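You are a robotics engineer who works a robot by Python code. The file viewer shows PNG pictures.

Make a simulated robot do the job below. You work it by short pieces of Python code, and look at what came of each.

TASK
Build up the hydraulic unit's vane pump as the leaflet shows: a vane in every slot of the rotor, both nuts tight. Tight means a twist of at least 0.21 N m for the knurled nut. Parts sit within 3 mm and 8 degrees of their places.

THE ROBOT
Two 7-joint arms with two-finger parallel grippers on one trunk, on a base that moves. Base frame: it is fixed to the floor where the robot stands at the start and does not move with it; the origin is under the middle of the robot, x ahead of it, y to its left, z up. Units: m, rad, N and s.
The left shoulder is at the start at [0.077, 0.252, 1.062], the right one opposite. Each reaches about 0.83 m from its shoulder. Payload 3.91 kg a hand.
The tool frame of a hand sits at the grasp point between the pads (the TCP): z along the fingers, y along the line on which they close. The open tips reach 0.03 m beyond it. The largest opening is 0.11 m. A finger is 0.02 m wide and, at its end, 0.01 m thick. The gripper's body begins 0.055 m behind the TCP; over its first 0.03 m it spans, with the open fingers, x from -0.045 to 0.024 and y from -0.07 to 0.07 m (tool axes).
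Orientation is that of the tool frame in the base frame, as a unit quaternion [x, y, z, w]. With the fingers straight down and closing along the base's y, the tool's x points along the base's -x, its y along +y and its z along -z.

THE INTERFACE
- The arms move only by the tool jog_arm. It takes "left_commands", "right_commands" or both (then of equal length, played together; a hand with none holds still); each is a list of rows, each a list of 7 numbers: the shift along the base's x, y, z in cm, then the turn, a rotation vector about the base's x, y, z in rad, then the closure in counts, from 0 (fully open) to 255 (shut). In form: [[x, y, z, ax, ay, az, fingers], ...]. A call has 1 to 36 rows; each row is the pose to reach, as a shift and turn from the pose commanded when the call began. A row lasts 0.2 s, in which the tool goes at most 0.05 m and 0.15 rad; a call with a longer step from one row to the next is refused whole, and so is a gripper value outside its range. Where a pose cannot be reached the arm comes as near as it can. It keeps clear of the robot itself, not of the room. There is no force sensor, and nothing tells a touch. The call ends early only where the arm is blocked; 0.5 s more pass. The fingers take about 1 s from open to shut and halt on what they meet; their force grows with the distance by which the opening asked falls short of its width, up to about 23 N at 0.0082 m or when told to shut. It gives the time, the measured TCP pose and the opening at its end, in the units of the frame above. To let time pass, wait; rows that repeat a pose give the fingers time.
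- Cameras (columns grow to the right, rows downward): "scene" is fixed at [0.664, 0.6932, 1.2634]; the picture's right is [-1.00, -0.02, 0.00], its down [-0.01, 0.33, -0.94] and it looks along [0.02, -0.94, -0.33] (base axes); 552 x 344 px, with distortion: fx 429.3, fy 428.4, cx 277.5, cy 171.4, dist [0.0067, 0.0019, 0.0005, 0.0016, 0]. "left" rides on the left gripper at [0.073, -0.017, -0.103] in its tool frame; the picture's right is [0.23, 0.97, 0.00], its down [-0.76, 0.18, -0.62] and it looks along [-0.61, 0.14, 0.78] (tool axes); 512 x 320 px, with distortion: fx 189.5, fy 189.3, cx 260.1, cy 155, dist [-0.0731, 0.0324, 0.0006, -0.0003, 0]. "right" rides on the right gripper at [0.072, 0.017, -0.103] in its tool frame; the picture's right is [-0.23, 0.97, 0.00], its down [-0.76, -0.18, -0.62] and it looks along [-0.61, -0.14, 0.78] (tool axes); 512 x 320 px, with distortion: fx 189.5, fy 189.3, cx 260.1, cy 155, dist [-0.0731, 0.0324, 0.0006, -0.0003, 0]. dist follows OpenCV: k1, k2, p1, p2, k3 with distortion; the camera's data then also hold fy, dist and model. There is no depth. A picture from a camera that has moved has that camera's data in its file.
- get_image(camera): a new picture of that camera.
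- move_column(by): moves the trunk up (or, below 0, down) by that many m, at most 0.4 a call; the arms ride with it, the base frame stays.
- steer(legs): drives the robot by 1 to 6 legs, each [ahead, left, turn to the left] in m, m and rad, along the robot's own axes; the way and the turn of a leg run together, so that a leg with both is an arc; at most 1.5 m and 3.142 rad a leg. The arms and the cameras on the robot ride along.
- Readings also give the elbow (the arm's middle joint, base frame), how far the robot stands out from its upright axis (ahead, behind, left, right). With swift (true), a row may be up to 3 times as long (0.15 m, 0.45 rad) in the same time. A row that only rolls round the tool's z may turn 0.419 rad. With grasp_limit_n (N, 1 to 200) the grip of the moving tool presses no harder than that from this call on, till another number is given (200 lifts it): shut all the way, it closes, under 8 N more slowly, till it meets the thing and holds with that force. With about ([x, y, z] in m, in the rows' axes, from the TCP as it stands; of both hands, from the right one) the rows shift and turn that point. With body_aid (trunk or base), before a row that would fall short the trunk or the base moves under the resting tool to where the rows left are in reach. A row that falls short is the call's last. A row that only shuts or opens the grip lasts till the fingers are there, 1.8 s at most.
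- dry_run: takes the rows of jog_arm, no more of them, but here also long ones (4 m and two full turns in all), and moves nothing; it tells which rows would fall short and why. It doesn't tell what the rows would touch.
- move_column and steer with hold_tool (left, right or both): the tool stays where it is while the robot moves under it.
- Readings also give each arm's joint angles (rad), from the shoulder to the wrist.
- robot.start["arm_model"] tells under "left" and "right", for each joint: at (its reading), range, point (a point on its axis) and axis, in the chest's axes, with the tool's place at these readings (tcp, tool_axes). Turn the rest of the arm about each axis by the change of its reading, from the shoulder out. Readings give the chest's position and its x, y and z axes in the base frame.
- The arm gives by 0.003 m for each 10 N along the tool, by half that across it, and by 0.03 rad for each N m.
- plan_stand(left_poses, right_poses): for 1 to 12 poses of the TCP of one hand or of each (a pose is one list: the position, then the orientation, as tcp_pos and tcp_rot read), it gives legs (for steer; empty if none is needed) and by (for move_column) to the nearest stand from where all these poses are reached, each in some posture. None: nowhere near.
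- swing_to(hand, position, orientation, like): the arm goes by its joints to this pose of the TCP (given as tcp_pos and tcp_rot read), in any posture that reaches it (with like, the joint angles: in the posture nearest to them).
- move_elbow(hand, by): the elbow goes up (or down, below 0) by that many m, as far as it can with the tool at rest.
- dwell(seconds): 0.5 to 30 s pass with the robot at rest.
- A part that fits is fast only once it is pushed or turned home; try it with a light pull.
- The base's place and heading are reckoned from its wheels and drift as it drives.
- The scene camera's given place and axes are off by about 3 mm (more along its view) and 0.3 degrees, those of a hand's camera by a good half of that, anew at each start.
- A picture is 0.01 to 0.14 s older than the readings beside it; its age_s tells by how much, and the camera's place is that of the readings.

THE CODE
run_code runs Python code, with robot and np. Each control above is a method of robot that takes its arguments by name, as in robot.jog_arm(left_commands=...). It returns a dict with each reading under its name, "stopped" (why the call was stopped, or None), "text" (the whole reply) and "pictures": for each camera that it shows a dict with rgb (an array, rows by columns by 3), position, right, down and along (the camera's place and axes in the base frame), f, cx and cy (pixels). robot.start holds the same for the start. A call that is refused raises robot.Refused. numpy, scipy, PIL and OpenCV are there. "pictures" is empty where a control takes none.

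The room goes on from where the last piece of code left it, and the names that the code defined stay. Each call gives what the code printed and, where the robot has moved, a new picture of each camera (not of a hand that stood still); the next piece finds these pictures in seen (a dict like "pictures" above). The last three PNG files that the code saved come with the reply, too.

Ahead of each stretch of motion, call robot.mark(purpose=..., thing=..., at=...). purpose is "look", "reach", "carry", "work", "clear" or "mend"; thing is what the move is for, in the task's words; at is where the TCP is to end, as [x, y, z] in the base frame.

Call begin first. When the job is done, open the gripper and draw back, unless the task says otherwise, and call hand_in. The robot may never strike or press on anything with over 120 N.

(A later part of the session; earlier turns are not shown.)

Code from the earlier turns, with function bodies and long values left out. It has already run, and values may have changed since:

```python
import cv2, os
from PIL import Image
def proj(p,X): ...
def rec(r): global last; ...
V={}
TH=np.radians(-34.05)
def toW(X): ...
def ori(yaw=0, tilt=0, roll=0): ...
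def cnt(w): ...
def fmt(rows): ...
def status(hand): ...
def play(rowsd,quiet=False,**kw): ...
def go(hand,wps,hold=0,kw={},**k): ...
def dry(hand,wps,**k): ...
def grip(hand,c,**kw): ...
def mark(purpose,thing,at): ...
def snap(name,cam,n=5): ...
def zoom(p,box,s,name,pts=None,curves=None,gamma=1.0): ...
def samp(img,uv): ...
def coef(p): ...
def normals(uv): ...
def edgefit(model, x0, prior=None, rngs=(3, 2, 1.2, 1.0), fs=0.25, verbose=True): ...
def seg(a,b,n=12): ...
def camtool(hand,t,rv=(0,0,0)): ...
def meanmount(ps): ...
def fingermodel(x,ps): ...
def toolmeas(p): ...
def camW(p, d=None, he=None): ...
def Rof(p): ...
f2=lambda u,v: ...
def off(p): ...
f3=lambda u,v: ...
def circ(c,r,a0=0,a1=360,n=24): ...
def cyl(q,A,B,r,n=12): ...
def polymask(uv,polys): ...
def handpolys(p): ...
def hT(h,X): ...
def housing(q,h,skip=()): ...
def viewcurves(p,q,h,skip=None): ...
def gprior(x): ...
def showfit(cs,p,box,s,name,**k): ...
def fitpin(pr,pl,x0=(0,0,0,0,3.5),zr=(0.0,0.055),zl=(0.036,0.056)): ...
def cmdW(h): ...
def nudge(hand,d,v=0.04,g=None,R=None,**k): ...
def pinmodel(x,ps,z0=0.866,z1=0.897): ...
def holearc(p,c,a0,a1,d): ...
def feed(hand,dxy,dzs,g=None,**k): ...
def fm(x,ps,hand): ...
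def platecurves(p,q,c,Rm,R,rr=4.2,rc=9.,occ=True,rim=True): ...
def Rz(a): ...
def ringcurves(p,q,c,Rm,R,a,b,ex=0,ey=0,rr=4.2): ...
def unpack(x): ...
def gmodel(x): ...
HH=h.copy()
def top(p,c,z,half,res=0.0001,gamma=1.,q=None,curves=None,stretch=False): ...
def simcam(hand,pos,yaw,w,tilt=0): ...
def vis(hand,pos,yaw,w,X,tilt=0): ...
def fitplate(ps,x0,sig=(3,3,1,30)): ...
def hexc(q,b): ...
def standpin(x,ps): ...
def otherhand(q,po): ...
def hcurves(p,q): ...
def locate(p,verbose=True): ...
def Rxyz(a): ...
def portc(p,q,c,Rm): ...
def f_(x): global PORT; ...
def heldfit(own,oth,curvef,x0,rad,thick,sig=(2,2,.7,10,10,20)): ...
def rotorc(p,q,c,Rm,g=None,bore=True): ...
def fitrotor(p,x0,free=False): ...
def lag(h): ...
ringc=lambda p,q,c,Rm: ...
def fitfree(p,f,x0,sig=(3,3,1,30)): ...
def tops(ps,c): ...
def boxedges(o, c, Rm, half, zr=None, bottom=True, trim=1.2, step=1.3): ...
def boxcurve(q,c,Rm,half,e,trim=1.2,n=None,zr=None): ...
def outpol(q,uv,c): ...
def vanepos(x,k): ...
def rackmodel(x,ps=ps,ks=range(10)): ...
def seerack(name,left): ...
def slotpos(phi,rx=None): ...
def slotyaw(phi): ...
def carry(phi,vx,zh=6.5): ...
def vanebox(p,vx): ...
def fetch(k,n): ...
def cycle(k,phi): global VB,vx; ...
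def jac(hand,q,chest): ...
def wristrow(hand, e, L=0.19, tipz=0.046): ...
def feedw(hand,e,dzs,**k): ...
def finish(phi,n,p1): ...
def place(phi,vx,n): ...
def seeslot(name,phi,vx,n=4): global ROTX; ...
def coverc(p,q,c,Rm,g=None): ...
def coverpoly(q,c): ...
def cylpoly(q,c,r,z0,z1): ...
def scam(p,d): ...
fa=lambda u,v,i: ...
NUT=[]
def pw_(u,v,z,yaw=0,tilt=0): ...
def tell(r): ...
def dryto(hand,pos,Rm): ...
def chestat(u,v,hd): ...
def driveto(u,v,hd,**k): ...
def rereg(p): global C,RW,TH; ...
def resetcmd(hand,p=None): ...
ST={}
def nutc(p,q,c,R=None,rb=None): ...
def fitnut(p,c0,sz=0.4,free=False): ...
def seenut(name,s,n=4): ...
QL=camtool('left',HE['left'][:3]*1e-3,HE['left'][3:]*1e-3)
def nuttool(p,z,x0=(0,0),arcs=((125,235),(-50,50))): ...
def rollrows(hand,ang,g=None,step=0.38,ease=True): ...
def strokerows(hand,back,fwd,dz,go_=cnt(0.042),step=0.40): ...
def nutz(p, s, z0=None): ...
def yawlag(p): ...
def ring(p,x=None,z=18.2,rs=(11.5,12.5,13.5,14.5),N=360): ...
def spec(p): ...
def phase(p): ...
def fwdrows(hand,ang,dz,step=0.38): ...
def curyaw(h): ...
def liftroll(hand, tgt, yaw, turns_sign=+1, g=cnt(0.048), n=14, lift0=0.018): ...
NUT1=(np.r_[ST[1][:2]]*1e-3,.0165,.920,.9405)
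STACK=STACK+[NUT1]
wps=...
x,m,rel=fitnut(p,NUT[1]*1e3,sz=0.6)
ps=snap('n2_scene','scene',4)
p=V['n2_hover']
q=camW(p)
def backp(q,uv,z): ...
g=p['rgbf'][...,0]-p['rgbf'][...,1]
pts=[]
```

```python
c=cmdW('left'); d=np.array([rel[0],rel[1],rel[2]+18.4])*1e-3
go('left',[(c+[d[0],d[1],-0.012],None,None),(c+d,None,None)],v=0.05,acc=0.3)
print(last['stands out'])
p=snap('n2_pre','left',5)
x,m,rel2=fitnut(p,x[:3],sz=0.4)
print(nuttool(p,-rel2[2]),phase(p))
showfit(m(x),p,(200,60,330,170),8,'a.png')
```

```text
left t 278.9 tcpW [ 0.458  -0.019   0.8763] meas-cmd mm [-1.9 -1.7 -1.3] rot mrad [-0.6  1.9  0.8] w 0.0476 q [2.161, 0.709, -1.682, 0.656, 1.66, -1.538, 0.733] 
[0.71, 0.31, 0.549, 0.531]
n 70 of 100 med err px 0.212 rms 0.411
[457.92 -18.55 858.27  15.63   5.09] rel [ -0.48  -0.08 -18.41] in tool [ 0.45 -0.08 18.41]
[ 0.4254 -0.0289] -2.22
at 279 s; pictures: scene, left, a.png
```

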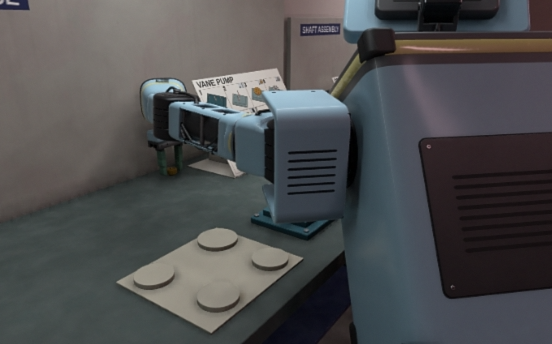

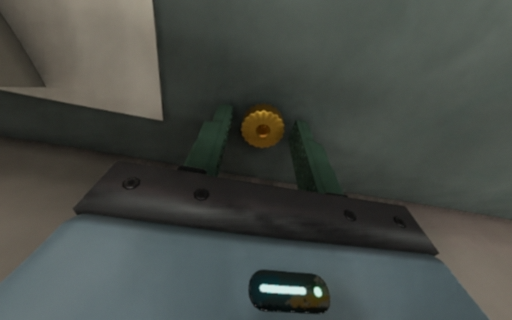

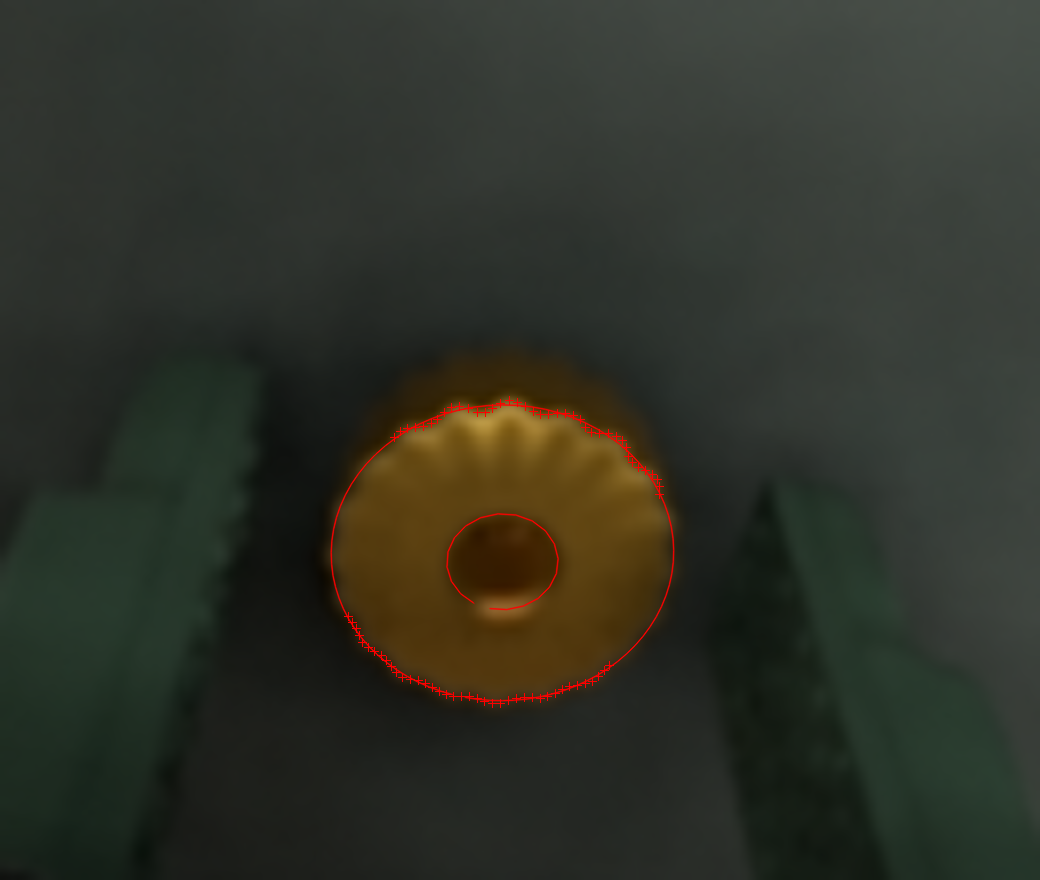

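```python
grip('left',255)
p=snap('n2_held','left',5)
print(nuttool(p,18.4),phase(p))
x_,m_,r_=fitnut(p,x[:3],sz=0.4)
showfit(m_(x_),p,(200,60,330,170),8,'a.png')
c=cmdW('left'); OFFL=np.array([1.1,0.8,0.6])*1e-3
tgt=np.r_[ST[-1][:2]*1e-3,0.9745]+OFFL
wps=[(c+[-0.004,0,0.03],None,None,0.1),((0.36,-0.02,0.95),None,None,0.18),((0.16,-0.045,0.995),ori(12),None,0.2),((0.03,tgt[1],0.995),ori(24),None,0.16),((tgt[0],tgt[1],0.987),ori(25),None,0.08),(tgt,None,None,0.05)]
dry('left',wps,acc=0.4)
```

```text
left t 279.4 tcpW [ 0.4579 -0.0191  0.8763] meas-cmd mm [-1.9 -1.8 -1.3] rot mrad [-0.6  1.9  0.8] w 0.0311 q [2.161, 0.709, -1.682, 0.656, 1.66, -1.538, 0.731] 
[ 0.5319 -0.3705] -1.93
n 40 of 100 med err px 0.144 rms 0.233
[458.23 -18.81 857.87  15.61   5.31] rel [ -0.15  -0.2  -18.82] in tool [ 0.12 -0.19 18.82]
19 rows: every row is in reach
at 279 s; pictures: scene, left, a.png
```

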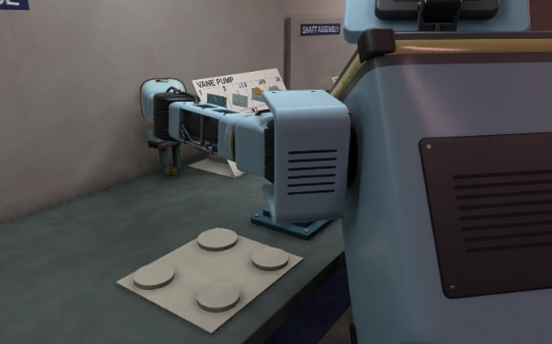

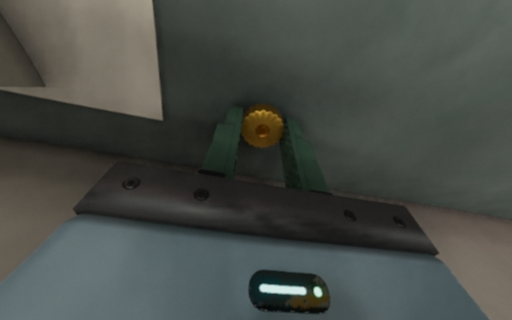

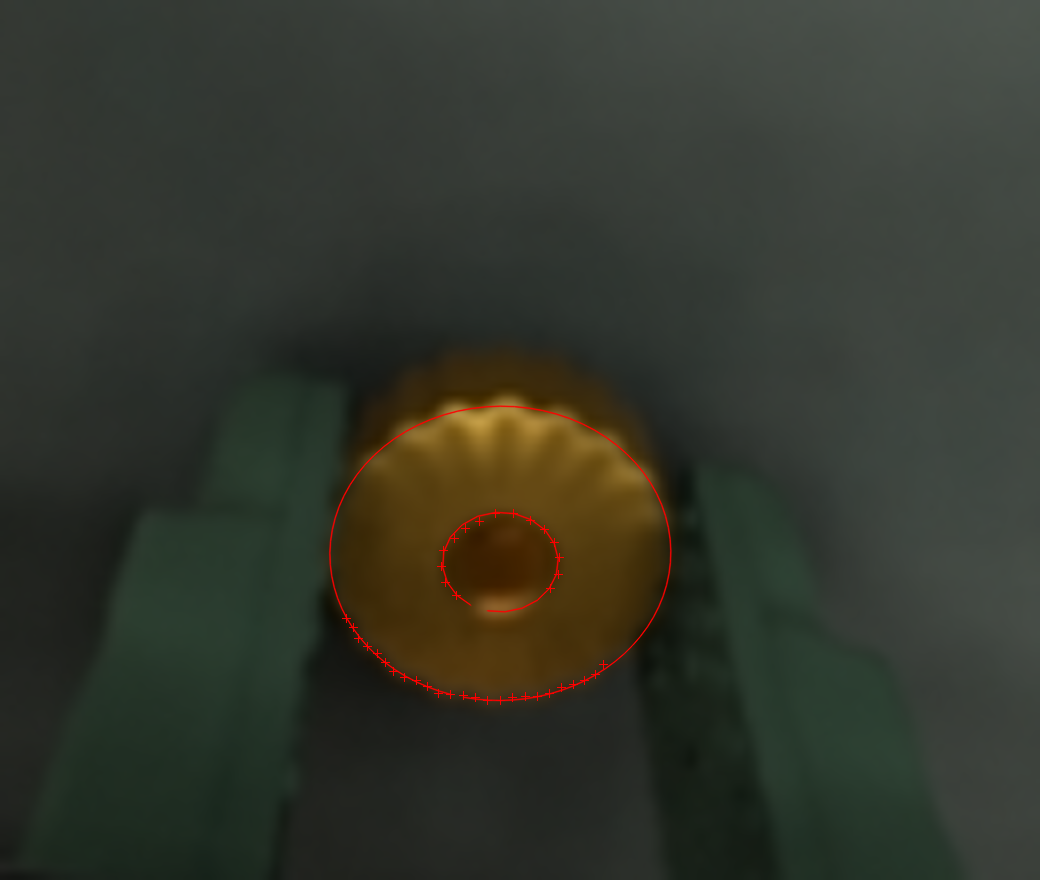

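```python
NT=np.array([0.3,-0.3,18.4])
mark('carry','second knurled nut to the right stud',np.r_[ST[-1][:2]*1e-3,0.964])
go('left',wps,acc=0.4)
print(last["left joints allow a turn about the tool's z of"],last['left_elbow'])
p,e,h=seenut('n2_a',-1)
print(nuttool(p,18.4),phase(p))
zoom(p,(200,60,330,170),8,'a.png',curves=[proj(camW(p),circ(ST[-1][:3]*1e-3,.004,n=24))])
zoom(p,(100,0,450,200),3,'b.png',curves=[c for pp,c,o in p['fit'][0]])
```

```text
left t 283.5 tcpW [-0.0012 -0.0651  0.9747] meas-cmd mm [-1.3 -1.8 -0.4] rot mrad [ 0.  -0.   1.7] w 0.0311 q [2.519, 0.691, -1.646, 2.281, 1.916, -1.511, 2.791] 
[5.934, -0.175] [0.8873, -0.1803, 1.1742]
n2_a n 97 sd [0.14 0.13 0.21] tool [ -1.7  -63.71 974.92] need [0.78 0.02] nut bottom over stud top 6.02 cmd-tool [1.77 0.4  0.18]
[ 0.8045 -0.1037] 7.2
at 284 s; pictures: scene, left, a.png, b.png
```

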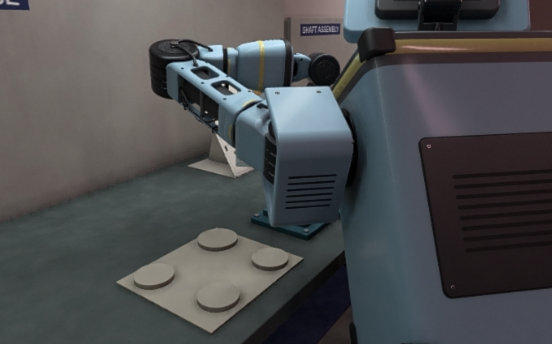

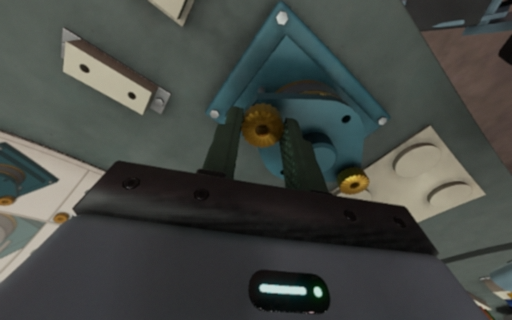

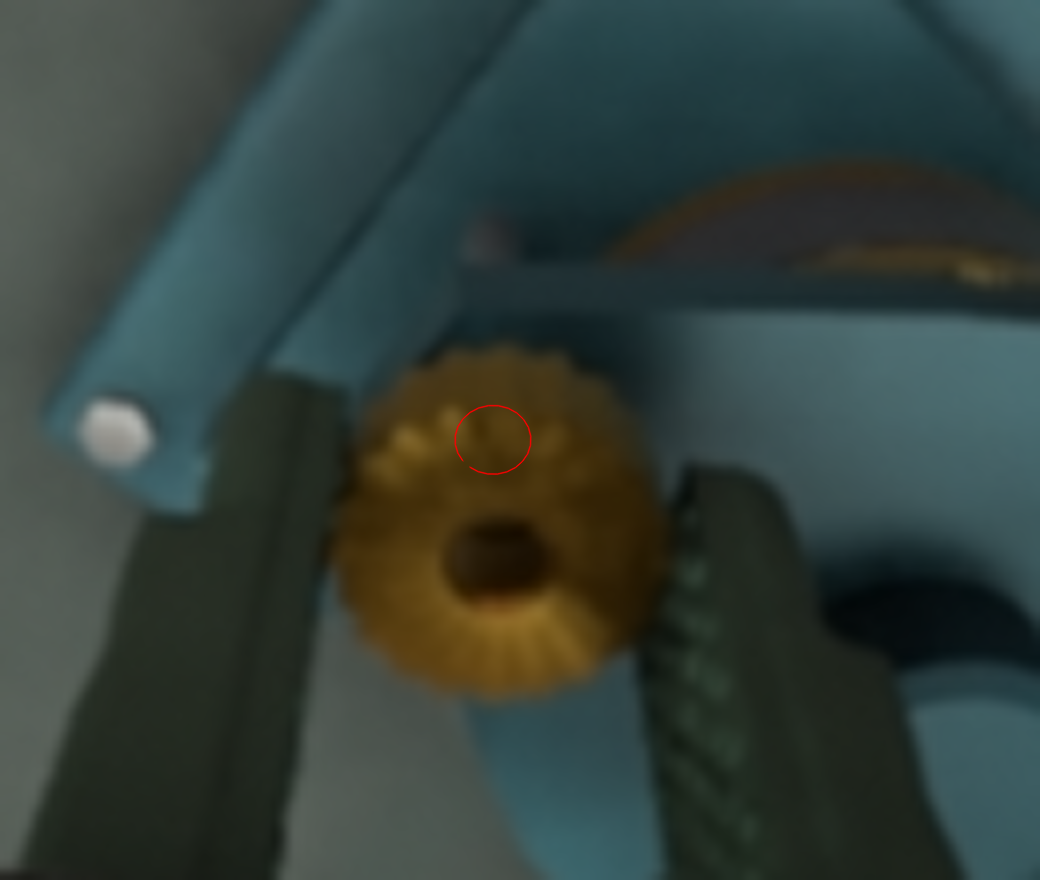

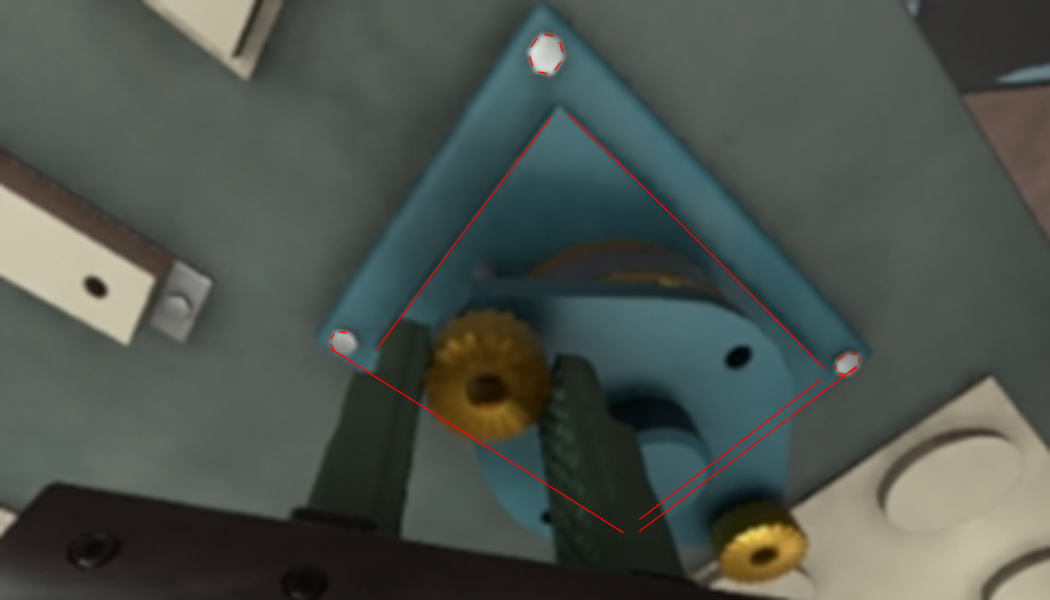

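```python
feed('left',[0.85,0.05],[-2.0,-4.5,-6.5,-8.0])
p,e,h=seenut('n2_b',-1)
print(nuttool(p,18.4),phase(p))
zoom(p,(200,60,330,170),8,'a.png')
```

```text
left t 284.7 tcpW [ 0.0005 -0.0652  0.9676] meas-cmd mm [-0.4 -1.9  0.5] rot mrad [ 0.  -0.   1.7] w 0.0311 q [2.505, 0.693, -1.656, 2.288, 1.894, -1.501, 2.793] 
n2_b n 94 sd [0.11 0.1  0.17] tool [ -0.8  -63.8  967.13] need [-0.1   0.12] nut bottom over stud top -1.77 cmd-tool [ 1.72  0.54 -0.03]
[ 0.9019 -0.0314] 7.25
at 285 s; pictures: scene, left, a.png
```

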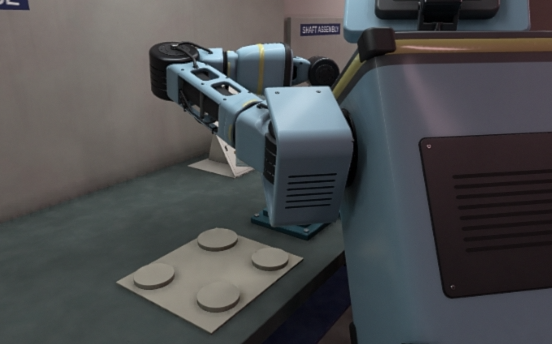

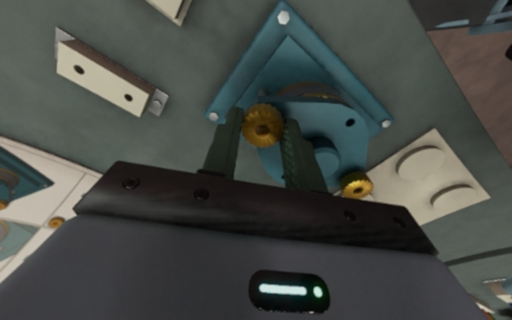

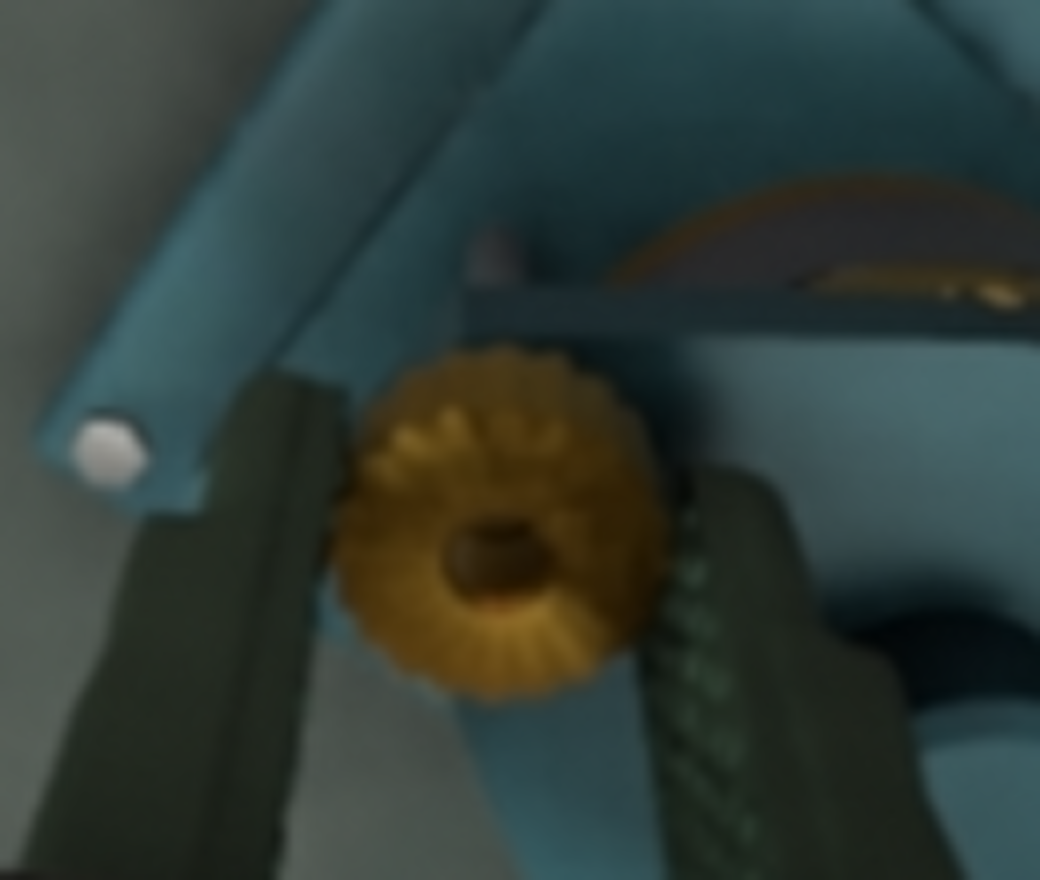

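```python
feed('left',[0,0],[-1.8,-3.4,-4.5])
p,e,h=seenut('n2_c',-1)
print(nuttool(p,18.4),phase(p),nutz(p,-1))
rows=rollrows('left',5.7)
print(robot.dry_run(left_commands=fmt(rows))['text'],last["left joints allow a turn about the tool's z of"])
```

```text
left t 285.5 tcpW [-0.0008 -0.0659  0.9679] meas-cmd mm [-1.8 -2.6  5.3] rot mrad [-1.7 -1.   1.7] w 0.0311 q [2.501, 0.695, -1.656, 2.292, 1.888, -1.499, 2.796] 
n2_c n 95 sd [0.12 0.1  0.17] tool [ -1.   -63.57 966.46] need [0.04 0.04] nut bottom over stud top -2.44 cmd-tool [ 1.93  0.31 -3.86]
[ 0.8937 -0.0634] 7.74 (np.float64(947.0979001828728), array([-0.3 ,  0.37]))
every row is in reach [5.934, -0.175]
at 286 s; pictures: scene
```

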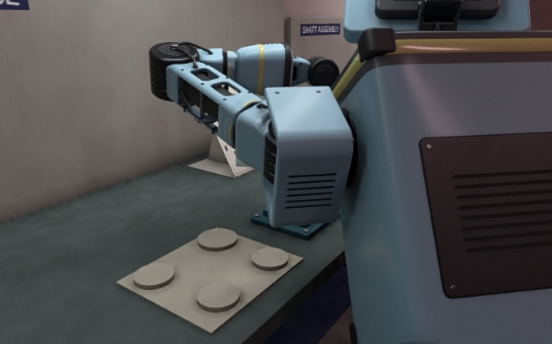

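```python
im=np.vstack([np.hstack([zoom(V[n],(225,90,300,160),6,None,gamma=0.7) for n in ns]) for ns in (['n2_held','n2_b','n2_c'],['n1_a','n1_c','n1_d'])]); Image.fromarray(im).save('a.png')
for n in ['n1_g','n1_i']:
    p=V[n]; q=camW(p); pos,Rt=q['tool']; c=pos*1e3+Rt@NT
    p['occ']=[cylpoly(q,*s_) for s_ in STACK]+[cylpoly(q,c*1e-3,.0165,c[2]*1e-3-.02,c[2]*1e-3)]
print([k for k in V if k.startswith('n')])
for n in V:
    if n.startswith('n1_') or n.startswith('n2_'):
        p=V[n]
        if p['cam']!='left' or 'd' not in p: continue
        pos,Rt=camW(p)['tool']; s=1 if n[1]=='1' else -1
        print(n,(pos*1e3).round(2),'yaw %.0f'%np.degrees(np.arctan2(-Rt[1,0],-Rt[0,0])),'tilt',(Rt[:2,2]*1e3).round(1),'nuttool',nuttool(p,18.2).round(2),'stud in tool',(Rt.T@(np.r_[ST[s][:2],pos[2]*1e3-18.2]-pos*1e3))[:2].round(2),p['w'])
```

```text
['n1_a', 'n1_b', 'n1_c', 'n1_d', 'n1_e', 'n1_f', 'n1_g', 'n1_h', 'n1_i', 'n1_j', 'n1_k', 'n1_l', 'n1_m', 'n1_off', 'n2_hover', 'n2_scene', 'n2_pre', 'n2_held', 'n2_a', 'n2_b', 'n2_c']
n1_a [ -1.68  63.84 965.13] yaw 36 tilt [-0.5  2.7] nuttool [ 0.65 -0.59] stud in tool [-0.27 -0.34] 0.0306
n1_b [ -1.58  63.28 963.71] yaw 36 tilt [0.4 3.5] nuttool [ 0.7  -0.45] stud in tool [-0.5   0.17] 0.0305
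n1_c [ -1.57  63.28 963.77] yaw 36 tilt [0.7 2.8] nuttool [ 0.69 -0.36] stud in tool [-0.49  0.19] 0.0299
n1_d [ -1.4   63.41 962.23] yaw 69 tilt [-1.3  4.2] nuttool [ 0.56 -0.07] stud in tool [-0.32 -0.03] 0.0299
n1_e [ -1.31  63.8  961.43] yaw 69 tilt [-0.9  4.6] nuttool [ 1.29 -0.04] stud in tool [ 0.09 -0.09] 0.0299
n1_f [ -1.09  63.85 959.59] yaw 70 tilt [-2.8  4. ] nuttool [ 0.87 -0.04] stud in tool [0.19 0.07] 0.0299
n1_h [ -1.19  63.64 957.9 ] yaw 69 tilt [-1.6  6. ] nuttool [0.3  0.03] stud in tool [-0.    0.06] 0.0299
n1_j [ -1.21  63.72 957.45] yaw 70 tilt [-3.9  1.4] nuttool [ 0.52 -0.1 ] stud in tool [-0.03 -0.  ] 0.0311
n1_k [ -0.76  63.63 956.65] yaw 116 tilt [-8.3  3.4] nuttool [ 0.43 -0.4 ] stud in tool [-0.23  0.29] 0.0316
n1_l [ -0.93  63.7  956.58] yaw 112 tilt [-6.4  4.2] nuttool [ 0.26 -0.45] stud in tool [-0.09  0.21] 0.0317
n1_m [ -1.16  63.18 957.2 ] yaw 93 tilt [-4.8  5.3] nuttool [ 0.1  -0.22] stud in tool [-0.5   0.01] 0.0303
n1_off [ -11.27   55.53 1010.15] yaw 0 tilt [2.5 4.7] nuttool [ 0.73 -0.14] stud in tool [-9.97  8.14] 0.0476
n2_a [ -1.7  -63.71 974.92] yaw 25 tilt [ 0.9 -0.6] nuttool [ 0.95 -0.14] stud in tool [-0.43 -0.63] 0.0311
n2_b [ -0.8  -63.8  967.13] yaw 25 tilt [ 0.5 -0.9] nuttool [ 1.05 -0.05] stud in tool [ 0.34 -0.16] 0.0311
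n2_c [ -1.   -63.57 966.46] yaw 25 tilt [ 2.2 -4.6] nuttool [ 1.04 -0.1 ] stud in tool [ 0.25 -0.39] 0.0311
at 286 s; pictures: a.png
```

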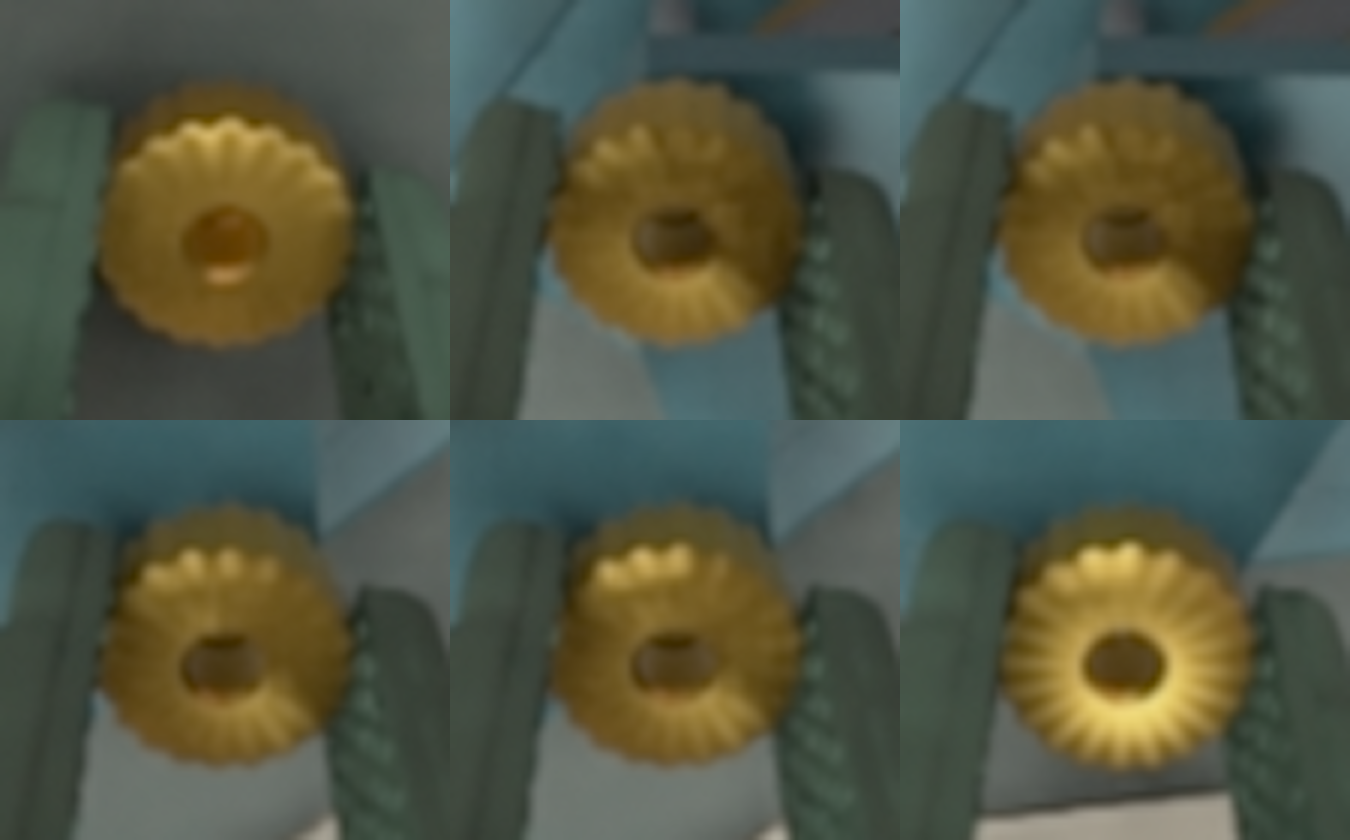

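```python
mark('work','screw the knurled nut down on the right stud',cmdW('left')+[0,0,0.001])
r=play({'left':rollrows('left',5.7)})
print(last["left joints allow a turn about the tool's z of"],last['left_elbow'])
p,e,h=seenut('n2_d',-1)
print(nuttool(p,18.2),nutz(p,-1),phase(p),yawlag(p))
im=np.hstack([zoom(V[n],(215,85,310,165),6,None) for n in ['n2_c','n2_d']]); Image.fromarray(im).save('a.png')
```

```text
left t 289.1 tcpW [-0.0022 -0.064   0.9652] meas-cmd mm [-3.1 -0.7  2.6] rot mrad [-5.6 -3.  -2.3] w 0.0311 q [2.149, 0.668, -1.29, 2.297, 1.778, -1.777, -2.827] 
[0.175, -5.934] [0.8853, -0.2049, 1.0849]
n2_d n 89 sd [0.2  0.19 0.24] tool [ -1.22 -63.88 964.67] need [-0.06  0.43] nut bottom over stud top -4.23 cmd-tool [ 2.14  0.62 -2.07]
[-0.0459 -0.2034] (np.float64(946.5833596340052), array([ 0.06, -0.02])) 5.4 [-6.3 -3.9  0.5]
at 289 s; pictures: scene, left, a.png
```

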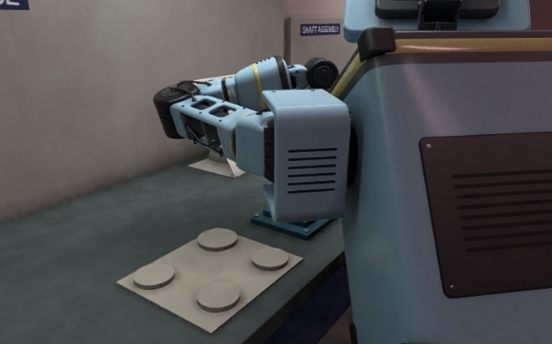

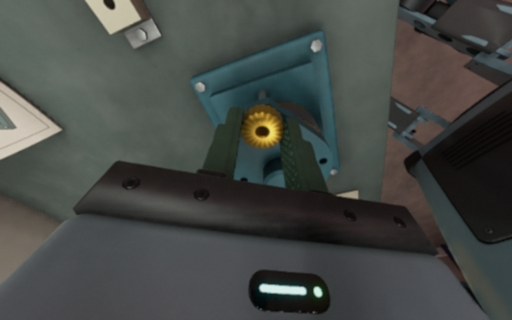

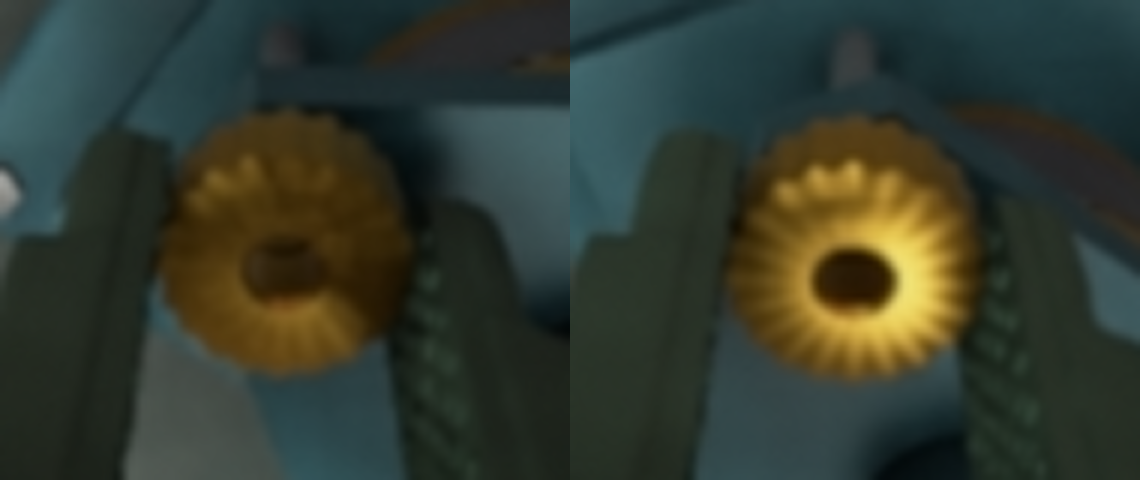

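```python
mark('work','light pull on the knurled nut to see that the thread has caught',cmdW('left')+[0,0,0.002])
feed('left',[0,0],[2.2,4.2])
p,e,h=seenut('n2_e',-1)
print(nuttool(p,18.2),nutz(p,-1),phase(p),yawlag(p))
im=np.hstack([zoom(V[n],(215,75,310,165),6,None) for n in ['n2_d','n2_e']]); Image.fromarray(im).save('a.png')
```

```text
left t 289.8 tcpW [ 0.0003 -0.0642  0.9662] meas-cmd mm [-0.6 -0.9 -0.6] rot mrad [-1.4 -1.5 -0.4] w 0.0311 q [2.15, 0.668, -1.286, 2.293, 1.785, -1.78, -2.827] 
n2_e n 90 sd [0.2  0.18 0.25] tool [ -0.72 -63.77 966.37] need [-0.42  0.19] nut bottom over stud top -2.52 cmd-tool [1.65 0.51 0.43]
[-0.0353 -0.0934] (np.float64(948.7961314311083), array([ 0.3 , -0.09])) 5.39 [-3.  -0.4  2.1]
at 290 s; pictures: scene, a.png
```

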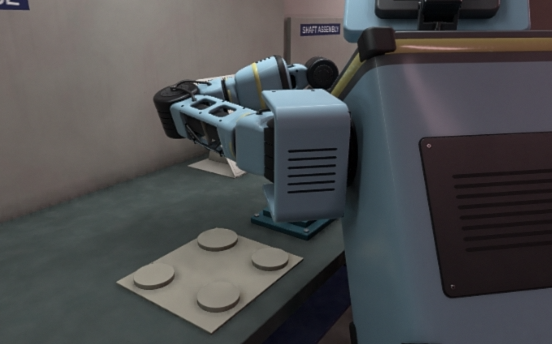

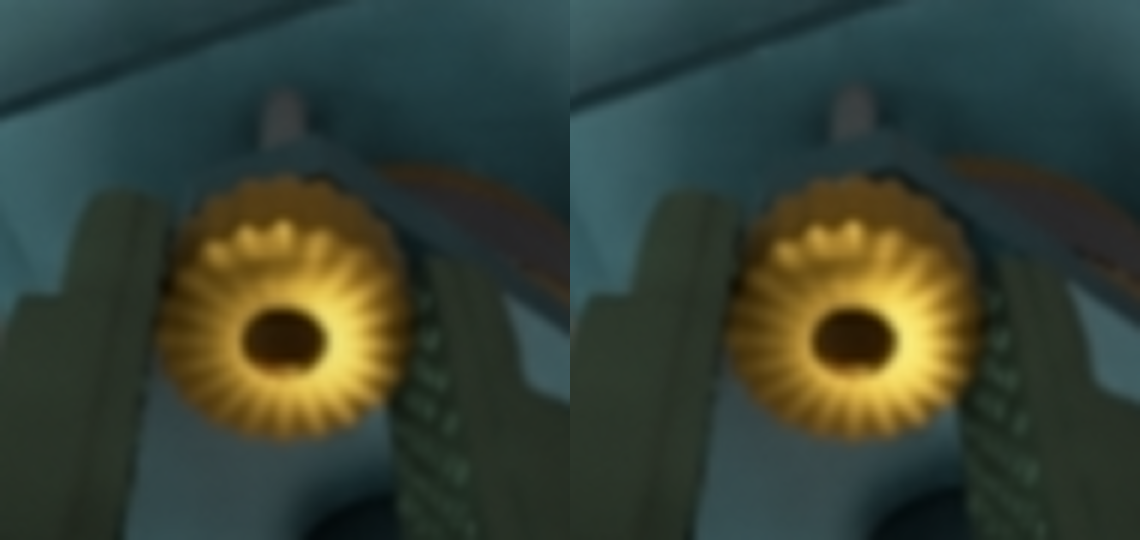

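```python
def nut3(p,x0=(0.3,0,18.5),show=None,HB=13.0,R=15.65):
    def m(x):
        return [(p,proj(QL,circ(x,R,115,245,60)*1e-3),{'minc':2.5,'wts':[1,0.2,-1]}),
                (p,proj(QL,circ([x[0],x[1],x[2]+HB],R,-45,35,40)*1e-3),{'minc':2.5,'wts':[1,0.2,-1]})]
    x=edgefit(m,x0,lambda x:[(x[2]-18.5)/20],rngs=(2,1.5,1.3),fs=0.7,verbose=False)
    if show: return x,showfit(m(x),p,(228,95,298,160),6,None,gamma=0.7)
    return x
ims=[]
for n in ['n1_a','n1_b','n1_c','n1_d','n1_e','n1_f','n1_h','n1_j','n1_m','n2_pre','n2_held','n2_a','n2_b','n2_c','n2_d','n2_e']:
    x,im=nut3(V[n],show=True); ims.append(im); print(n,x.round(2),edgefit.sd.round(2))
Image.fromarray(np.vstack([np.hstack(ims[i:i+3]) for i in (1,10,13)])).save('a.png')
```

```text
n1_a [-2.49  0.15 22.59] [0.12 0.06 0.19]
n1_b [-2.32  0.18 22.5 ] [0.1  0.05 0.17]
n1_c [-2.26  0.26 22.45] [0.09 0.05 0.16]
n1_d [-2.4   0.55 22.55] [0.12 0.06 0.2 ]
n1_e [-1.88  0.59 22.85] [0.12 0.06 0.2 ]
n1_f [-2.02  0.56 22.39] [0.1  0.05 0.17]
n1_h [-2.03  0.6  21.61] [0.12 0.06 0.21]
n1_j [-2.21  0.56 22.2 ] [0.11 0.06 0.19]
n1_m [-2.51  0.42 22.  ] [0.1  0.05 0.17]
n2_pre [-1.67  0.39 21.24] [0.11 0.06 0.19]
n2_held [-1.6  -0.03 21.27] [0.1  0.05 0.16]
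n2_a [-1.4   0.19 21.63] [0.11 0.06 0.18]
n2_b [-1.53  0.29 21.88] [0.09 0.05 0.16]
n2_c [-1.48  0.3  21.81] [0.09 0.04 0.15]
n2_d [-2.15  0.21 21.21] [0.09 0.04 0.14]
n2_e [-1.99  0.24 20.97] [0.08 0.04 0.13]
at 290 s; pictures: a.png
```

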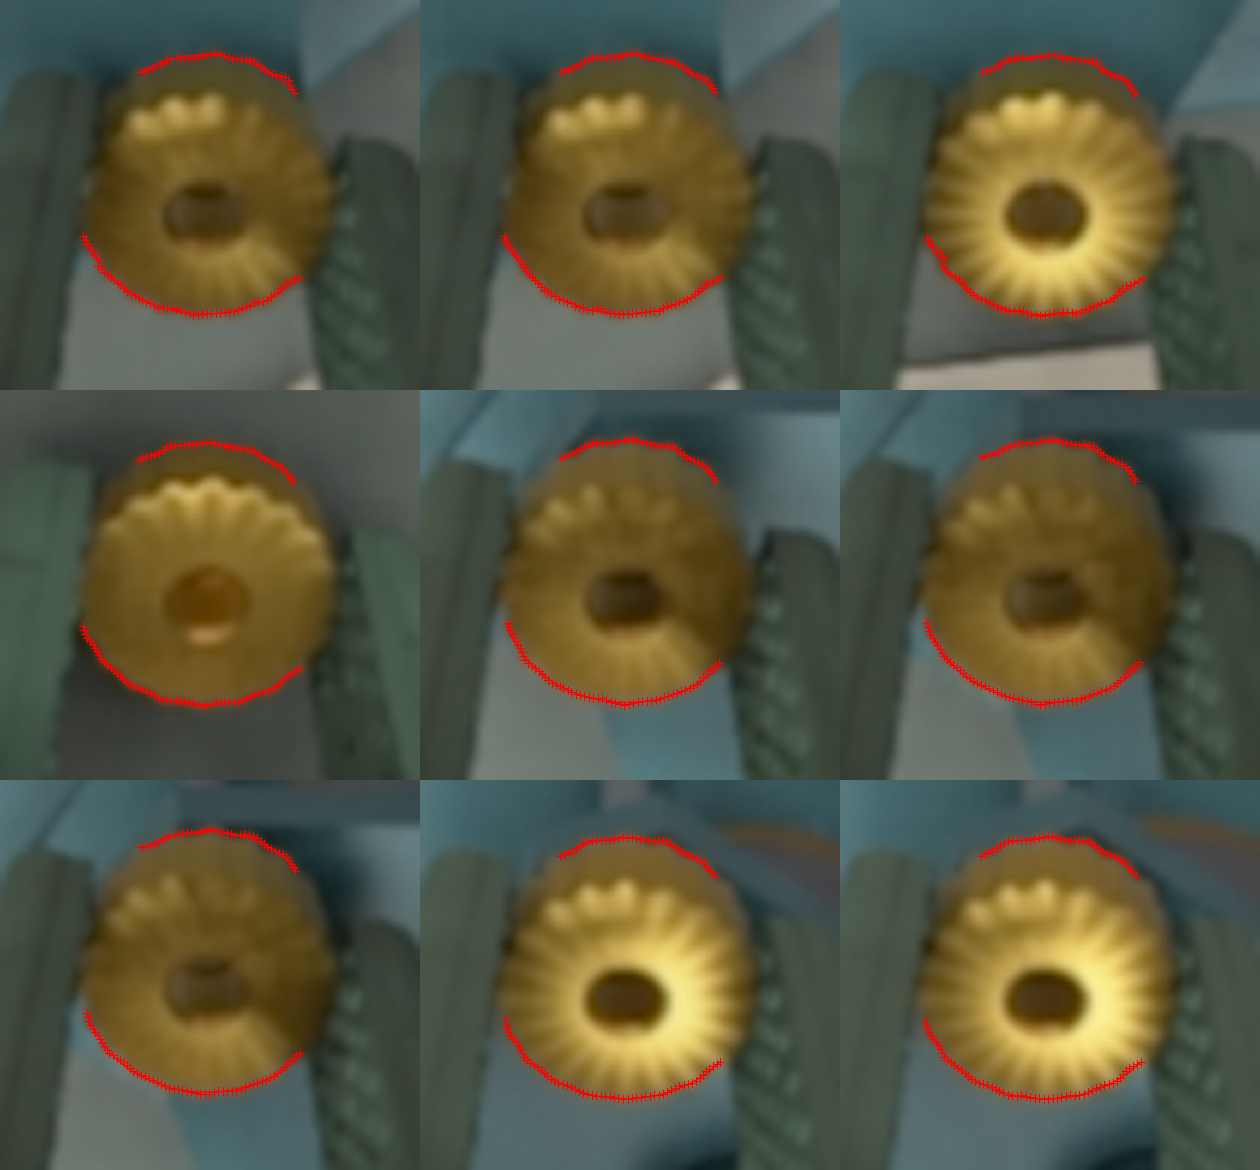

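```python
print(ST,HH)
ks=list(V); i=ks.index('n1_a'); print(ks[i-14:i])
BI=np.array([-2.08,0.54,0])
def offs(n,s):
    p=V[n]; pos,Rt=camW(p)['tool']; x=nut3(p)-BI; c=pos*1e3+Rt@x
    print(n,'tool',(pos*1e3).round(2),'nut in tool',x.round(2),'nut-stud',(c[:2]-ST[s][:2]).round(2),'above seat %.2f'%(c[2]-935.22),'cmd-tool',(off(p)*1e3).round(2),p['w'])
for n in ks[i-8:i]:
    if V[n]['cam']=='left' and 'd' in V[n] and V[n]['w']<0.033:
        offs(n,1)
for n in ['n1_a','n1_b','n1_c','n1_d']: offs(n,1)
for n in ['n2_a','n2_b','n2_c','n2_d','n2_e']: offs(n,-1)
ims=[]
for n in ['n1_off','A2']:
    p=V[n]; q=camW(p); uv=proj(q,ST[-1][None,:3]*1e-3)[0]; b=(int(uv[0])-20,int(uv[1])-20,int(uv[0])+20,int(uv[1])+20)
    ims.append(zoom(p,b,12,None,curves=[proj(q,circ(ST[-1][:3]*1e-3,ST[-1][3]*1e-3,n=24)),proj(q,circ(np.r_[ST[-1][:2],920.4]*1e-3,.004,n=24))]))
p=V['n2_e']; q=camW(p)
ims.append(zoom(p,(242,80,282,120),12,None,gamma=0.7,curves=[proj(q,circ(np.r_[ST[-1][:2],868.4]*1e-3,.004,n=24)),proj(q,circ(np.r_[ST[-1][:2],890]*1e-3,.004,n=24))]))
Image.fromarray(np.hstack(ims)).save('a.png')
```

```text
{-1: array([ -1.0261, -64.108 , 930.4452,   2.9837]), 1: array([ -1.2725,  63.7741, 930.5628,   3.0262])} [ -1.124   -0.2805   1.5853 868.3872  56.0623  77.6391  41.9172   4.0133  64.0746   3.6867 854.0184  71.9746  97.4303 842.    ]
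['L42', 'R42', 'L43', 'R43', 'S44', 'L45', 'L46', 'L47', 'L48', 'L49', 'N1a', 'N1b', 'N1c', 'N1d']
N1a tool [ -1.34  63.22 974.42] nut in tool [-0.94 -0.27 22.3 ] nut-stud [ 0.84 -0.13] above seat 16.90 cmd-tool [0.47 0.58 0.85] 0.0305
N1b tool [ -1.33  63.23 974.43] nut in tool [-0.91 -0.21 22.24] nut-stud [ 0.79 -0.1 ] above seat 16.97 cmd-tool [0.46 0.57 0.84] 0.0305
N1c tool [ -1.24  63.17 970.19] nut in tool [-0.85 -0.33 22.16] nut-stud [ 0.92 -0.28] above seat 12.81 cmd-tool [0.07 0.99 0.36] 0.0305
N1d tool [ -1.66  63.82 965.11] nut in tool [-0.43 -0.37 22.64] nut-stud [0.17 0.06] above seat 7.25 cmd-tool [0.09 0.73 0.45] 0.0306
n1_a tool [ -1.68  63.84 965.13] nut in tool [-0.41 -0.39 22.59] nut-stud [0.14 0.05] above seat 7.31 cmd-tool [0.11 0.71 0.43] 0.0306
n1_b tool [ -1.58  63.28 963.71] nut in tool [-0.24 -0.36 22.5 ] nut-stud [ 0.1  -0.58] above seat 5.98 cmd-tool [0.01 1.27 0.35] 0.0305
n1_c tool [ -1.57  63.28 963.77] nut in tool [-0.18 -0.28 22.45] nut-stud [ 0.03 -0.55] above seat 6.10 cmd-tool [ 0.    1.26 -1.22] 0.0299
n1_d tool [ -1.4   63.41 962.23] nut in tool [-0.32  0.01 22.55] nut-stud [-0.05  0.03] above seat 4.46 cmd-tool [-0.18  1.13  0.33] 0.0299
n2_a tool [ -1.7  -63.71 974.92] nut in tool [ 0.68 -0.35 21.63] nut-stud [-1.12 -0.21] above seat 18.07 cmd-tool [1.77 0.4  0.18] 0.0311
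n2_b tool [ -0.8  -63.8  967.13] nut in tool [ 0.55 -0.25 21.88] nut-stud [-0.15 -0.17] above seat 10.03 cmd-tool [ 1.72  0.54 -0.03] 0.0311
n2_c tool [ -1.   -63.57 966.46] nut in tool [ 0.6  -0.24 21.81] nut-stud [-0.37 -0.03] above seat 9.44 cmd-tool [ 1.93  0.31 -3.86] 0.0311
n2_d tool [ -1.22 -63.88 964.67] nut in tool [-0.07 -0.33 21.21] nut-stud [ 0.2  -0.02] above seat 8.24 cmd-tool [ 2.14  0.62 -2.07] 0.0311
n2_e tool [ -0.72 -63.77 966.37] nut in tool [ 0.09 -0.3  20.97] nut-stud [0.51 0.04] above seat 10.19 cmd-tool [1.65 0.51 0.43] 0.0311
at 290 s; pictures: a.png
```

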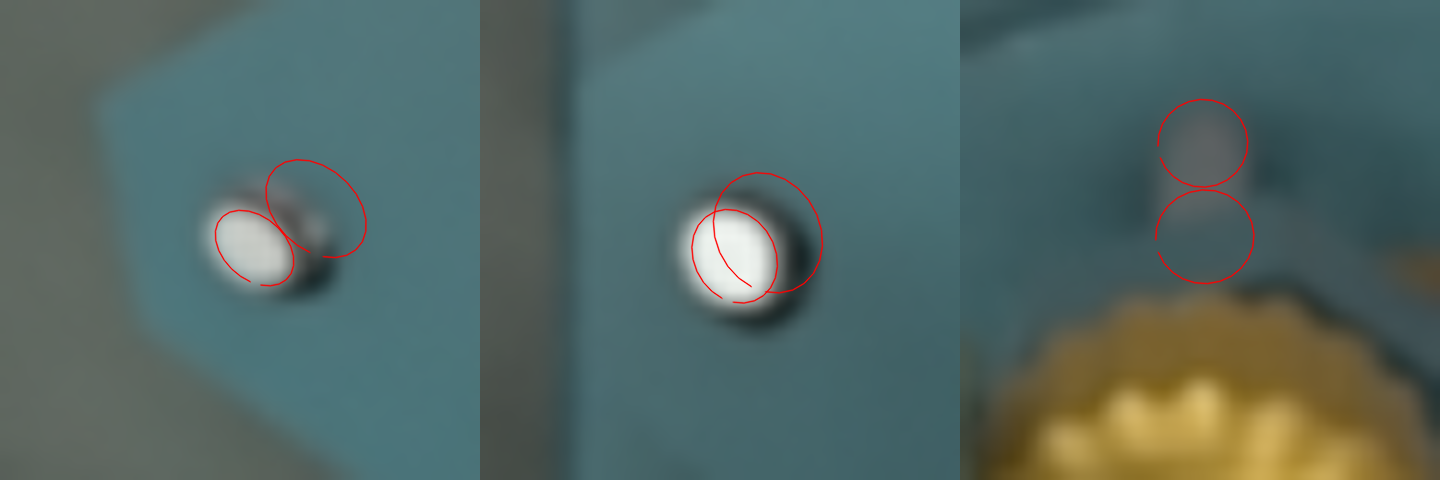

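```python
for n in ks[i-16:i]:
    p=V[n]
    if p['cam']!='scene': 
        pos,Rt=camW(p)['tool']; print(n,p['cam'],(pos*1e3).round(1),'yaw %.0f'%np.degrees(np.arctan2(-Rt[1,0],-Rt[0,0])),'d' in p,p['w'])
ims=[cv2.resize(np.clip(V[n]['rgbf'],0,255).astype(np.uint8),None,fx=1,fy=1) for n in ['L42','R42','L43','R43','L45','L46']]
Image.fromarray(np.vstack([np.hstack(ims[:3]),np.hstack(ims[3:])])).save('a.png')
zoom(V['n1_off'],(110,0,330,150),6,'b.png'); zoom(V['A2'],(170,0,390,130),6,'c.png')
```

```text
L41 left [ -1.1  -0.4 976.2] yaw 0 True 0.0398
R41 right [  -0.2 -209.9  999.5] yaw 18 True 0.0541
L42 left [ -0.4  -0.4 970.5] yaw 0 True 0.0398
R42 right [  -0.2 -209.7  999.5] yaw 18 True 0.0541
L43 left [ -0.6  -0.5 953.6] yaw 0 True 0.0398
R43 right [  -0.7 -209.7  999.6] yaw 18 True 0.0541
L45 left [ 18.6  -1.1 999.4] yaw 0 True 0.0507
L46 left [ 17.9   0.7 999.4] yaw 0 True 0.0507
L47 left [391.3 -16.8 904.5] yaw 0 False 0.0479
L48 left [388.9 -16.9 875.8] yaw 0 False 0.0423
L49 left [389.5 -17.4 876.4] yaw 0 False 0.0305
N1a left [ -1.3  63.2 974.4] yaw 36 True 0.0305
N1b left [ -1.3  63.2 974.4] yaw 36 True 0.0305
N1c left [ -1.2  63.2 970.2] yaw 36 True 0.0305
N1d left [ -1.7  63.8 965.1] yaw 36 True 0.0306
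at 290 s; pictures: a.png, b.png, c.png
```

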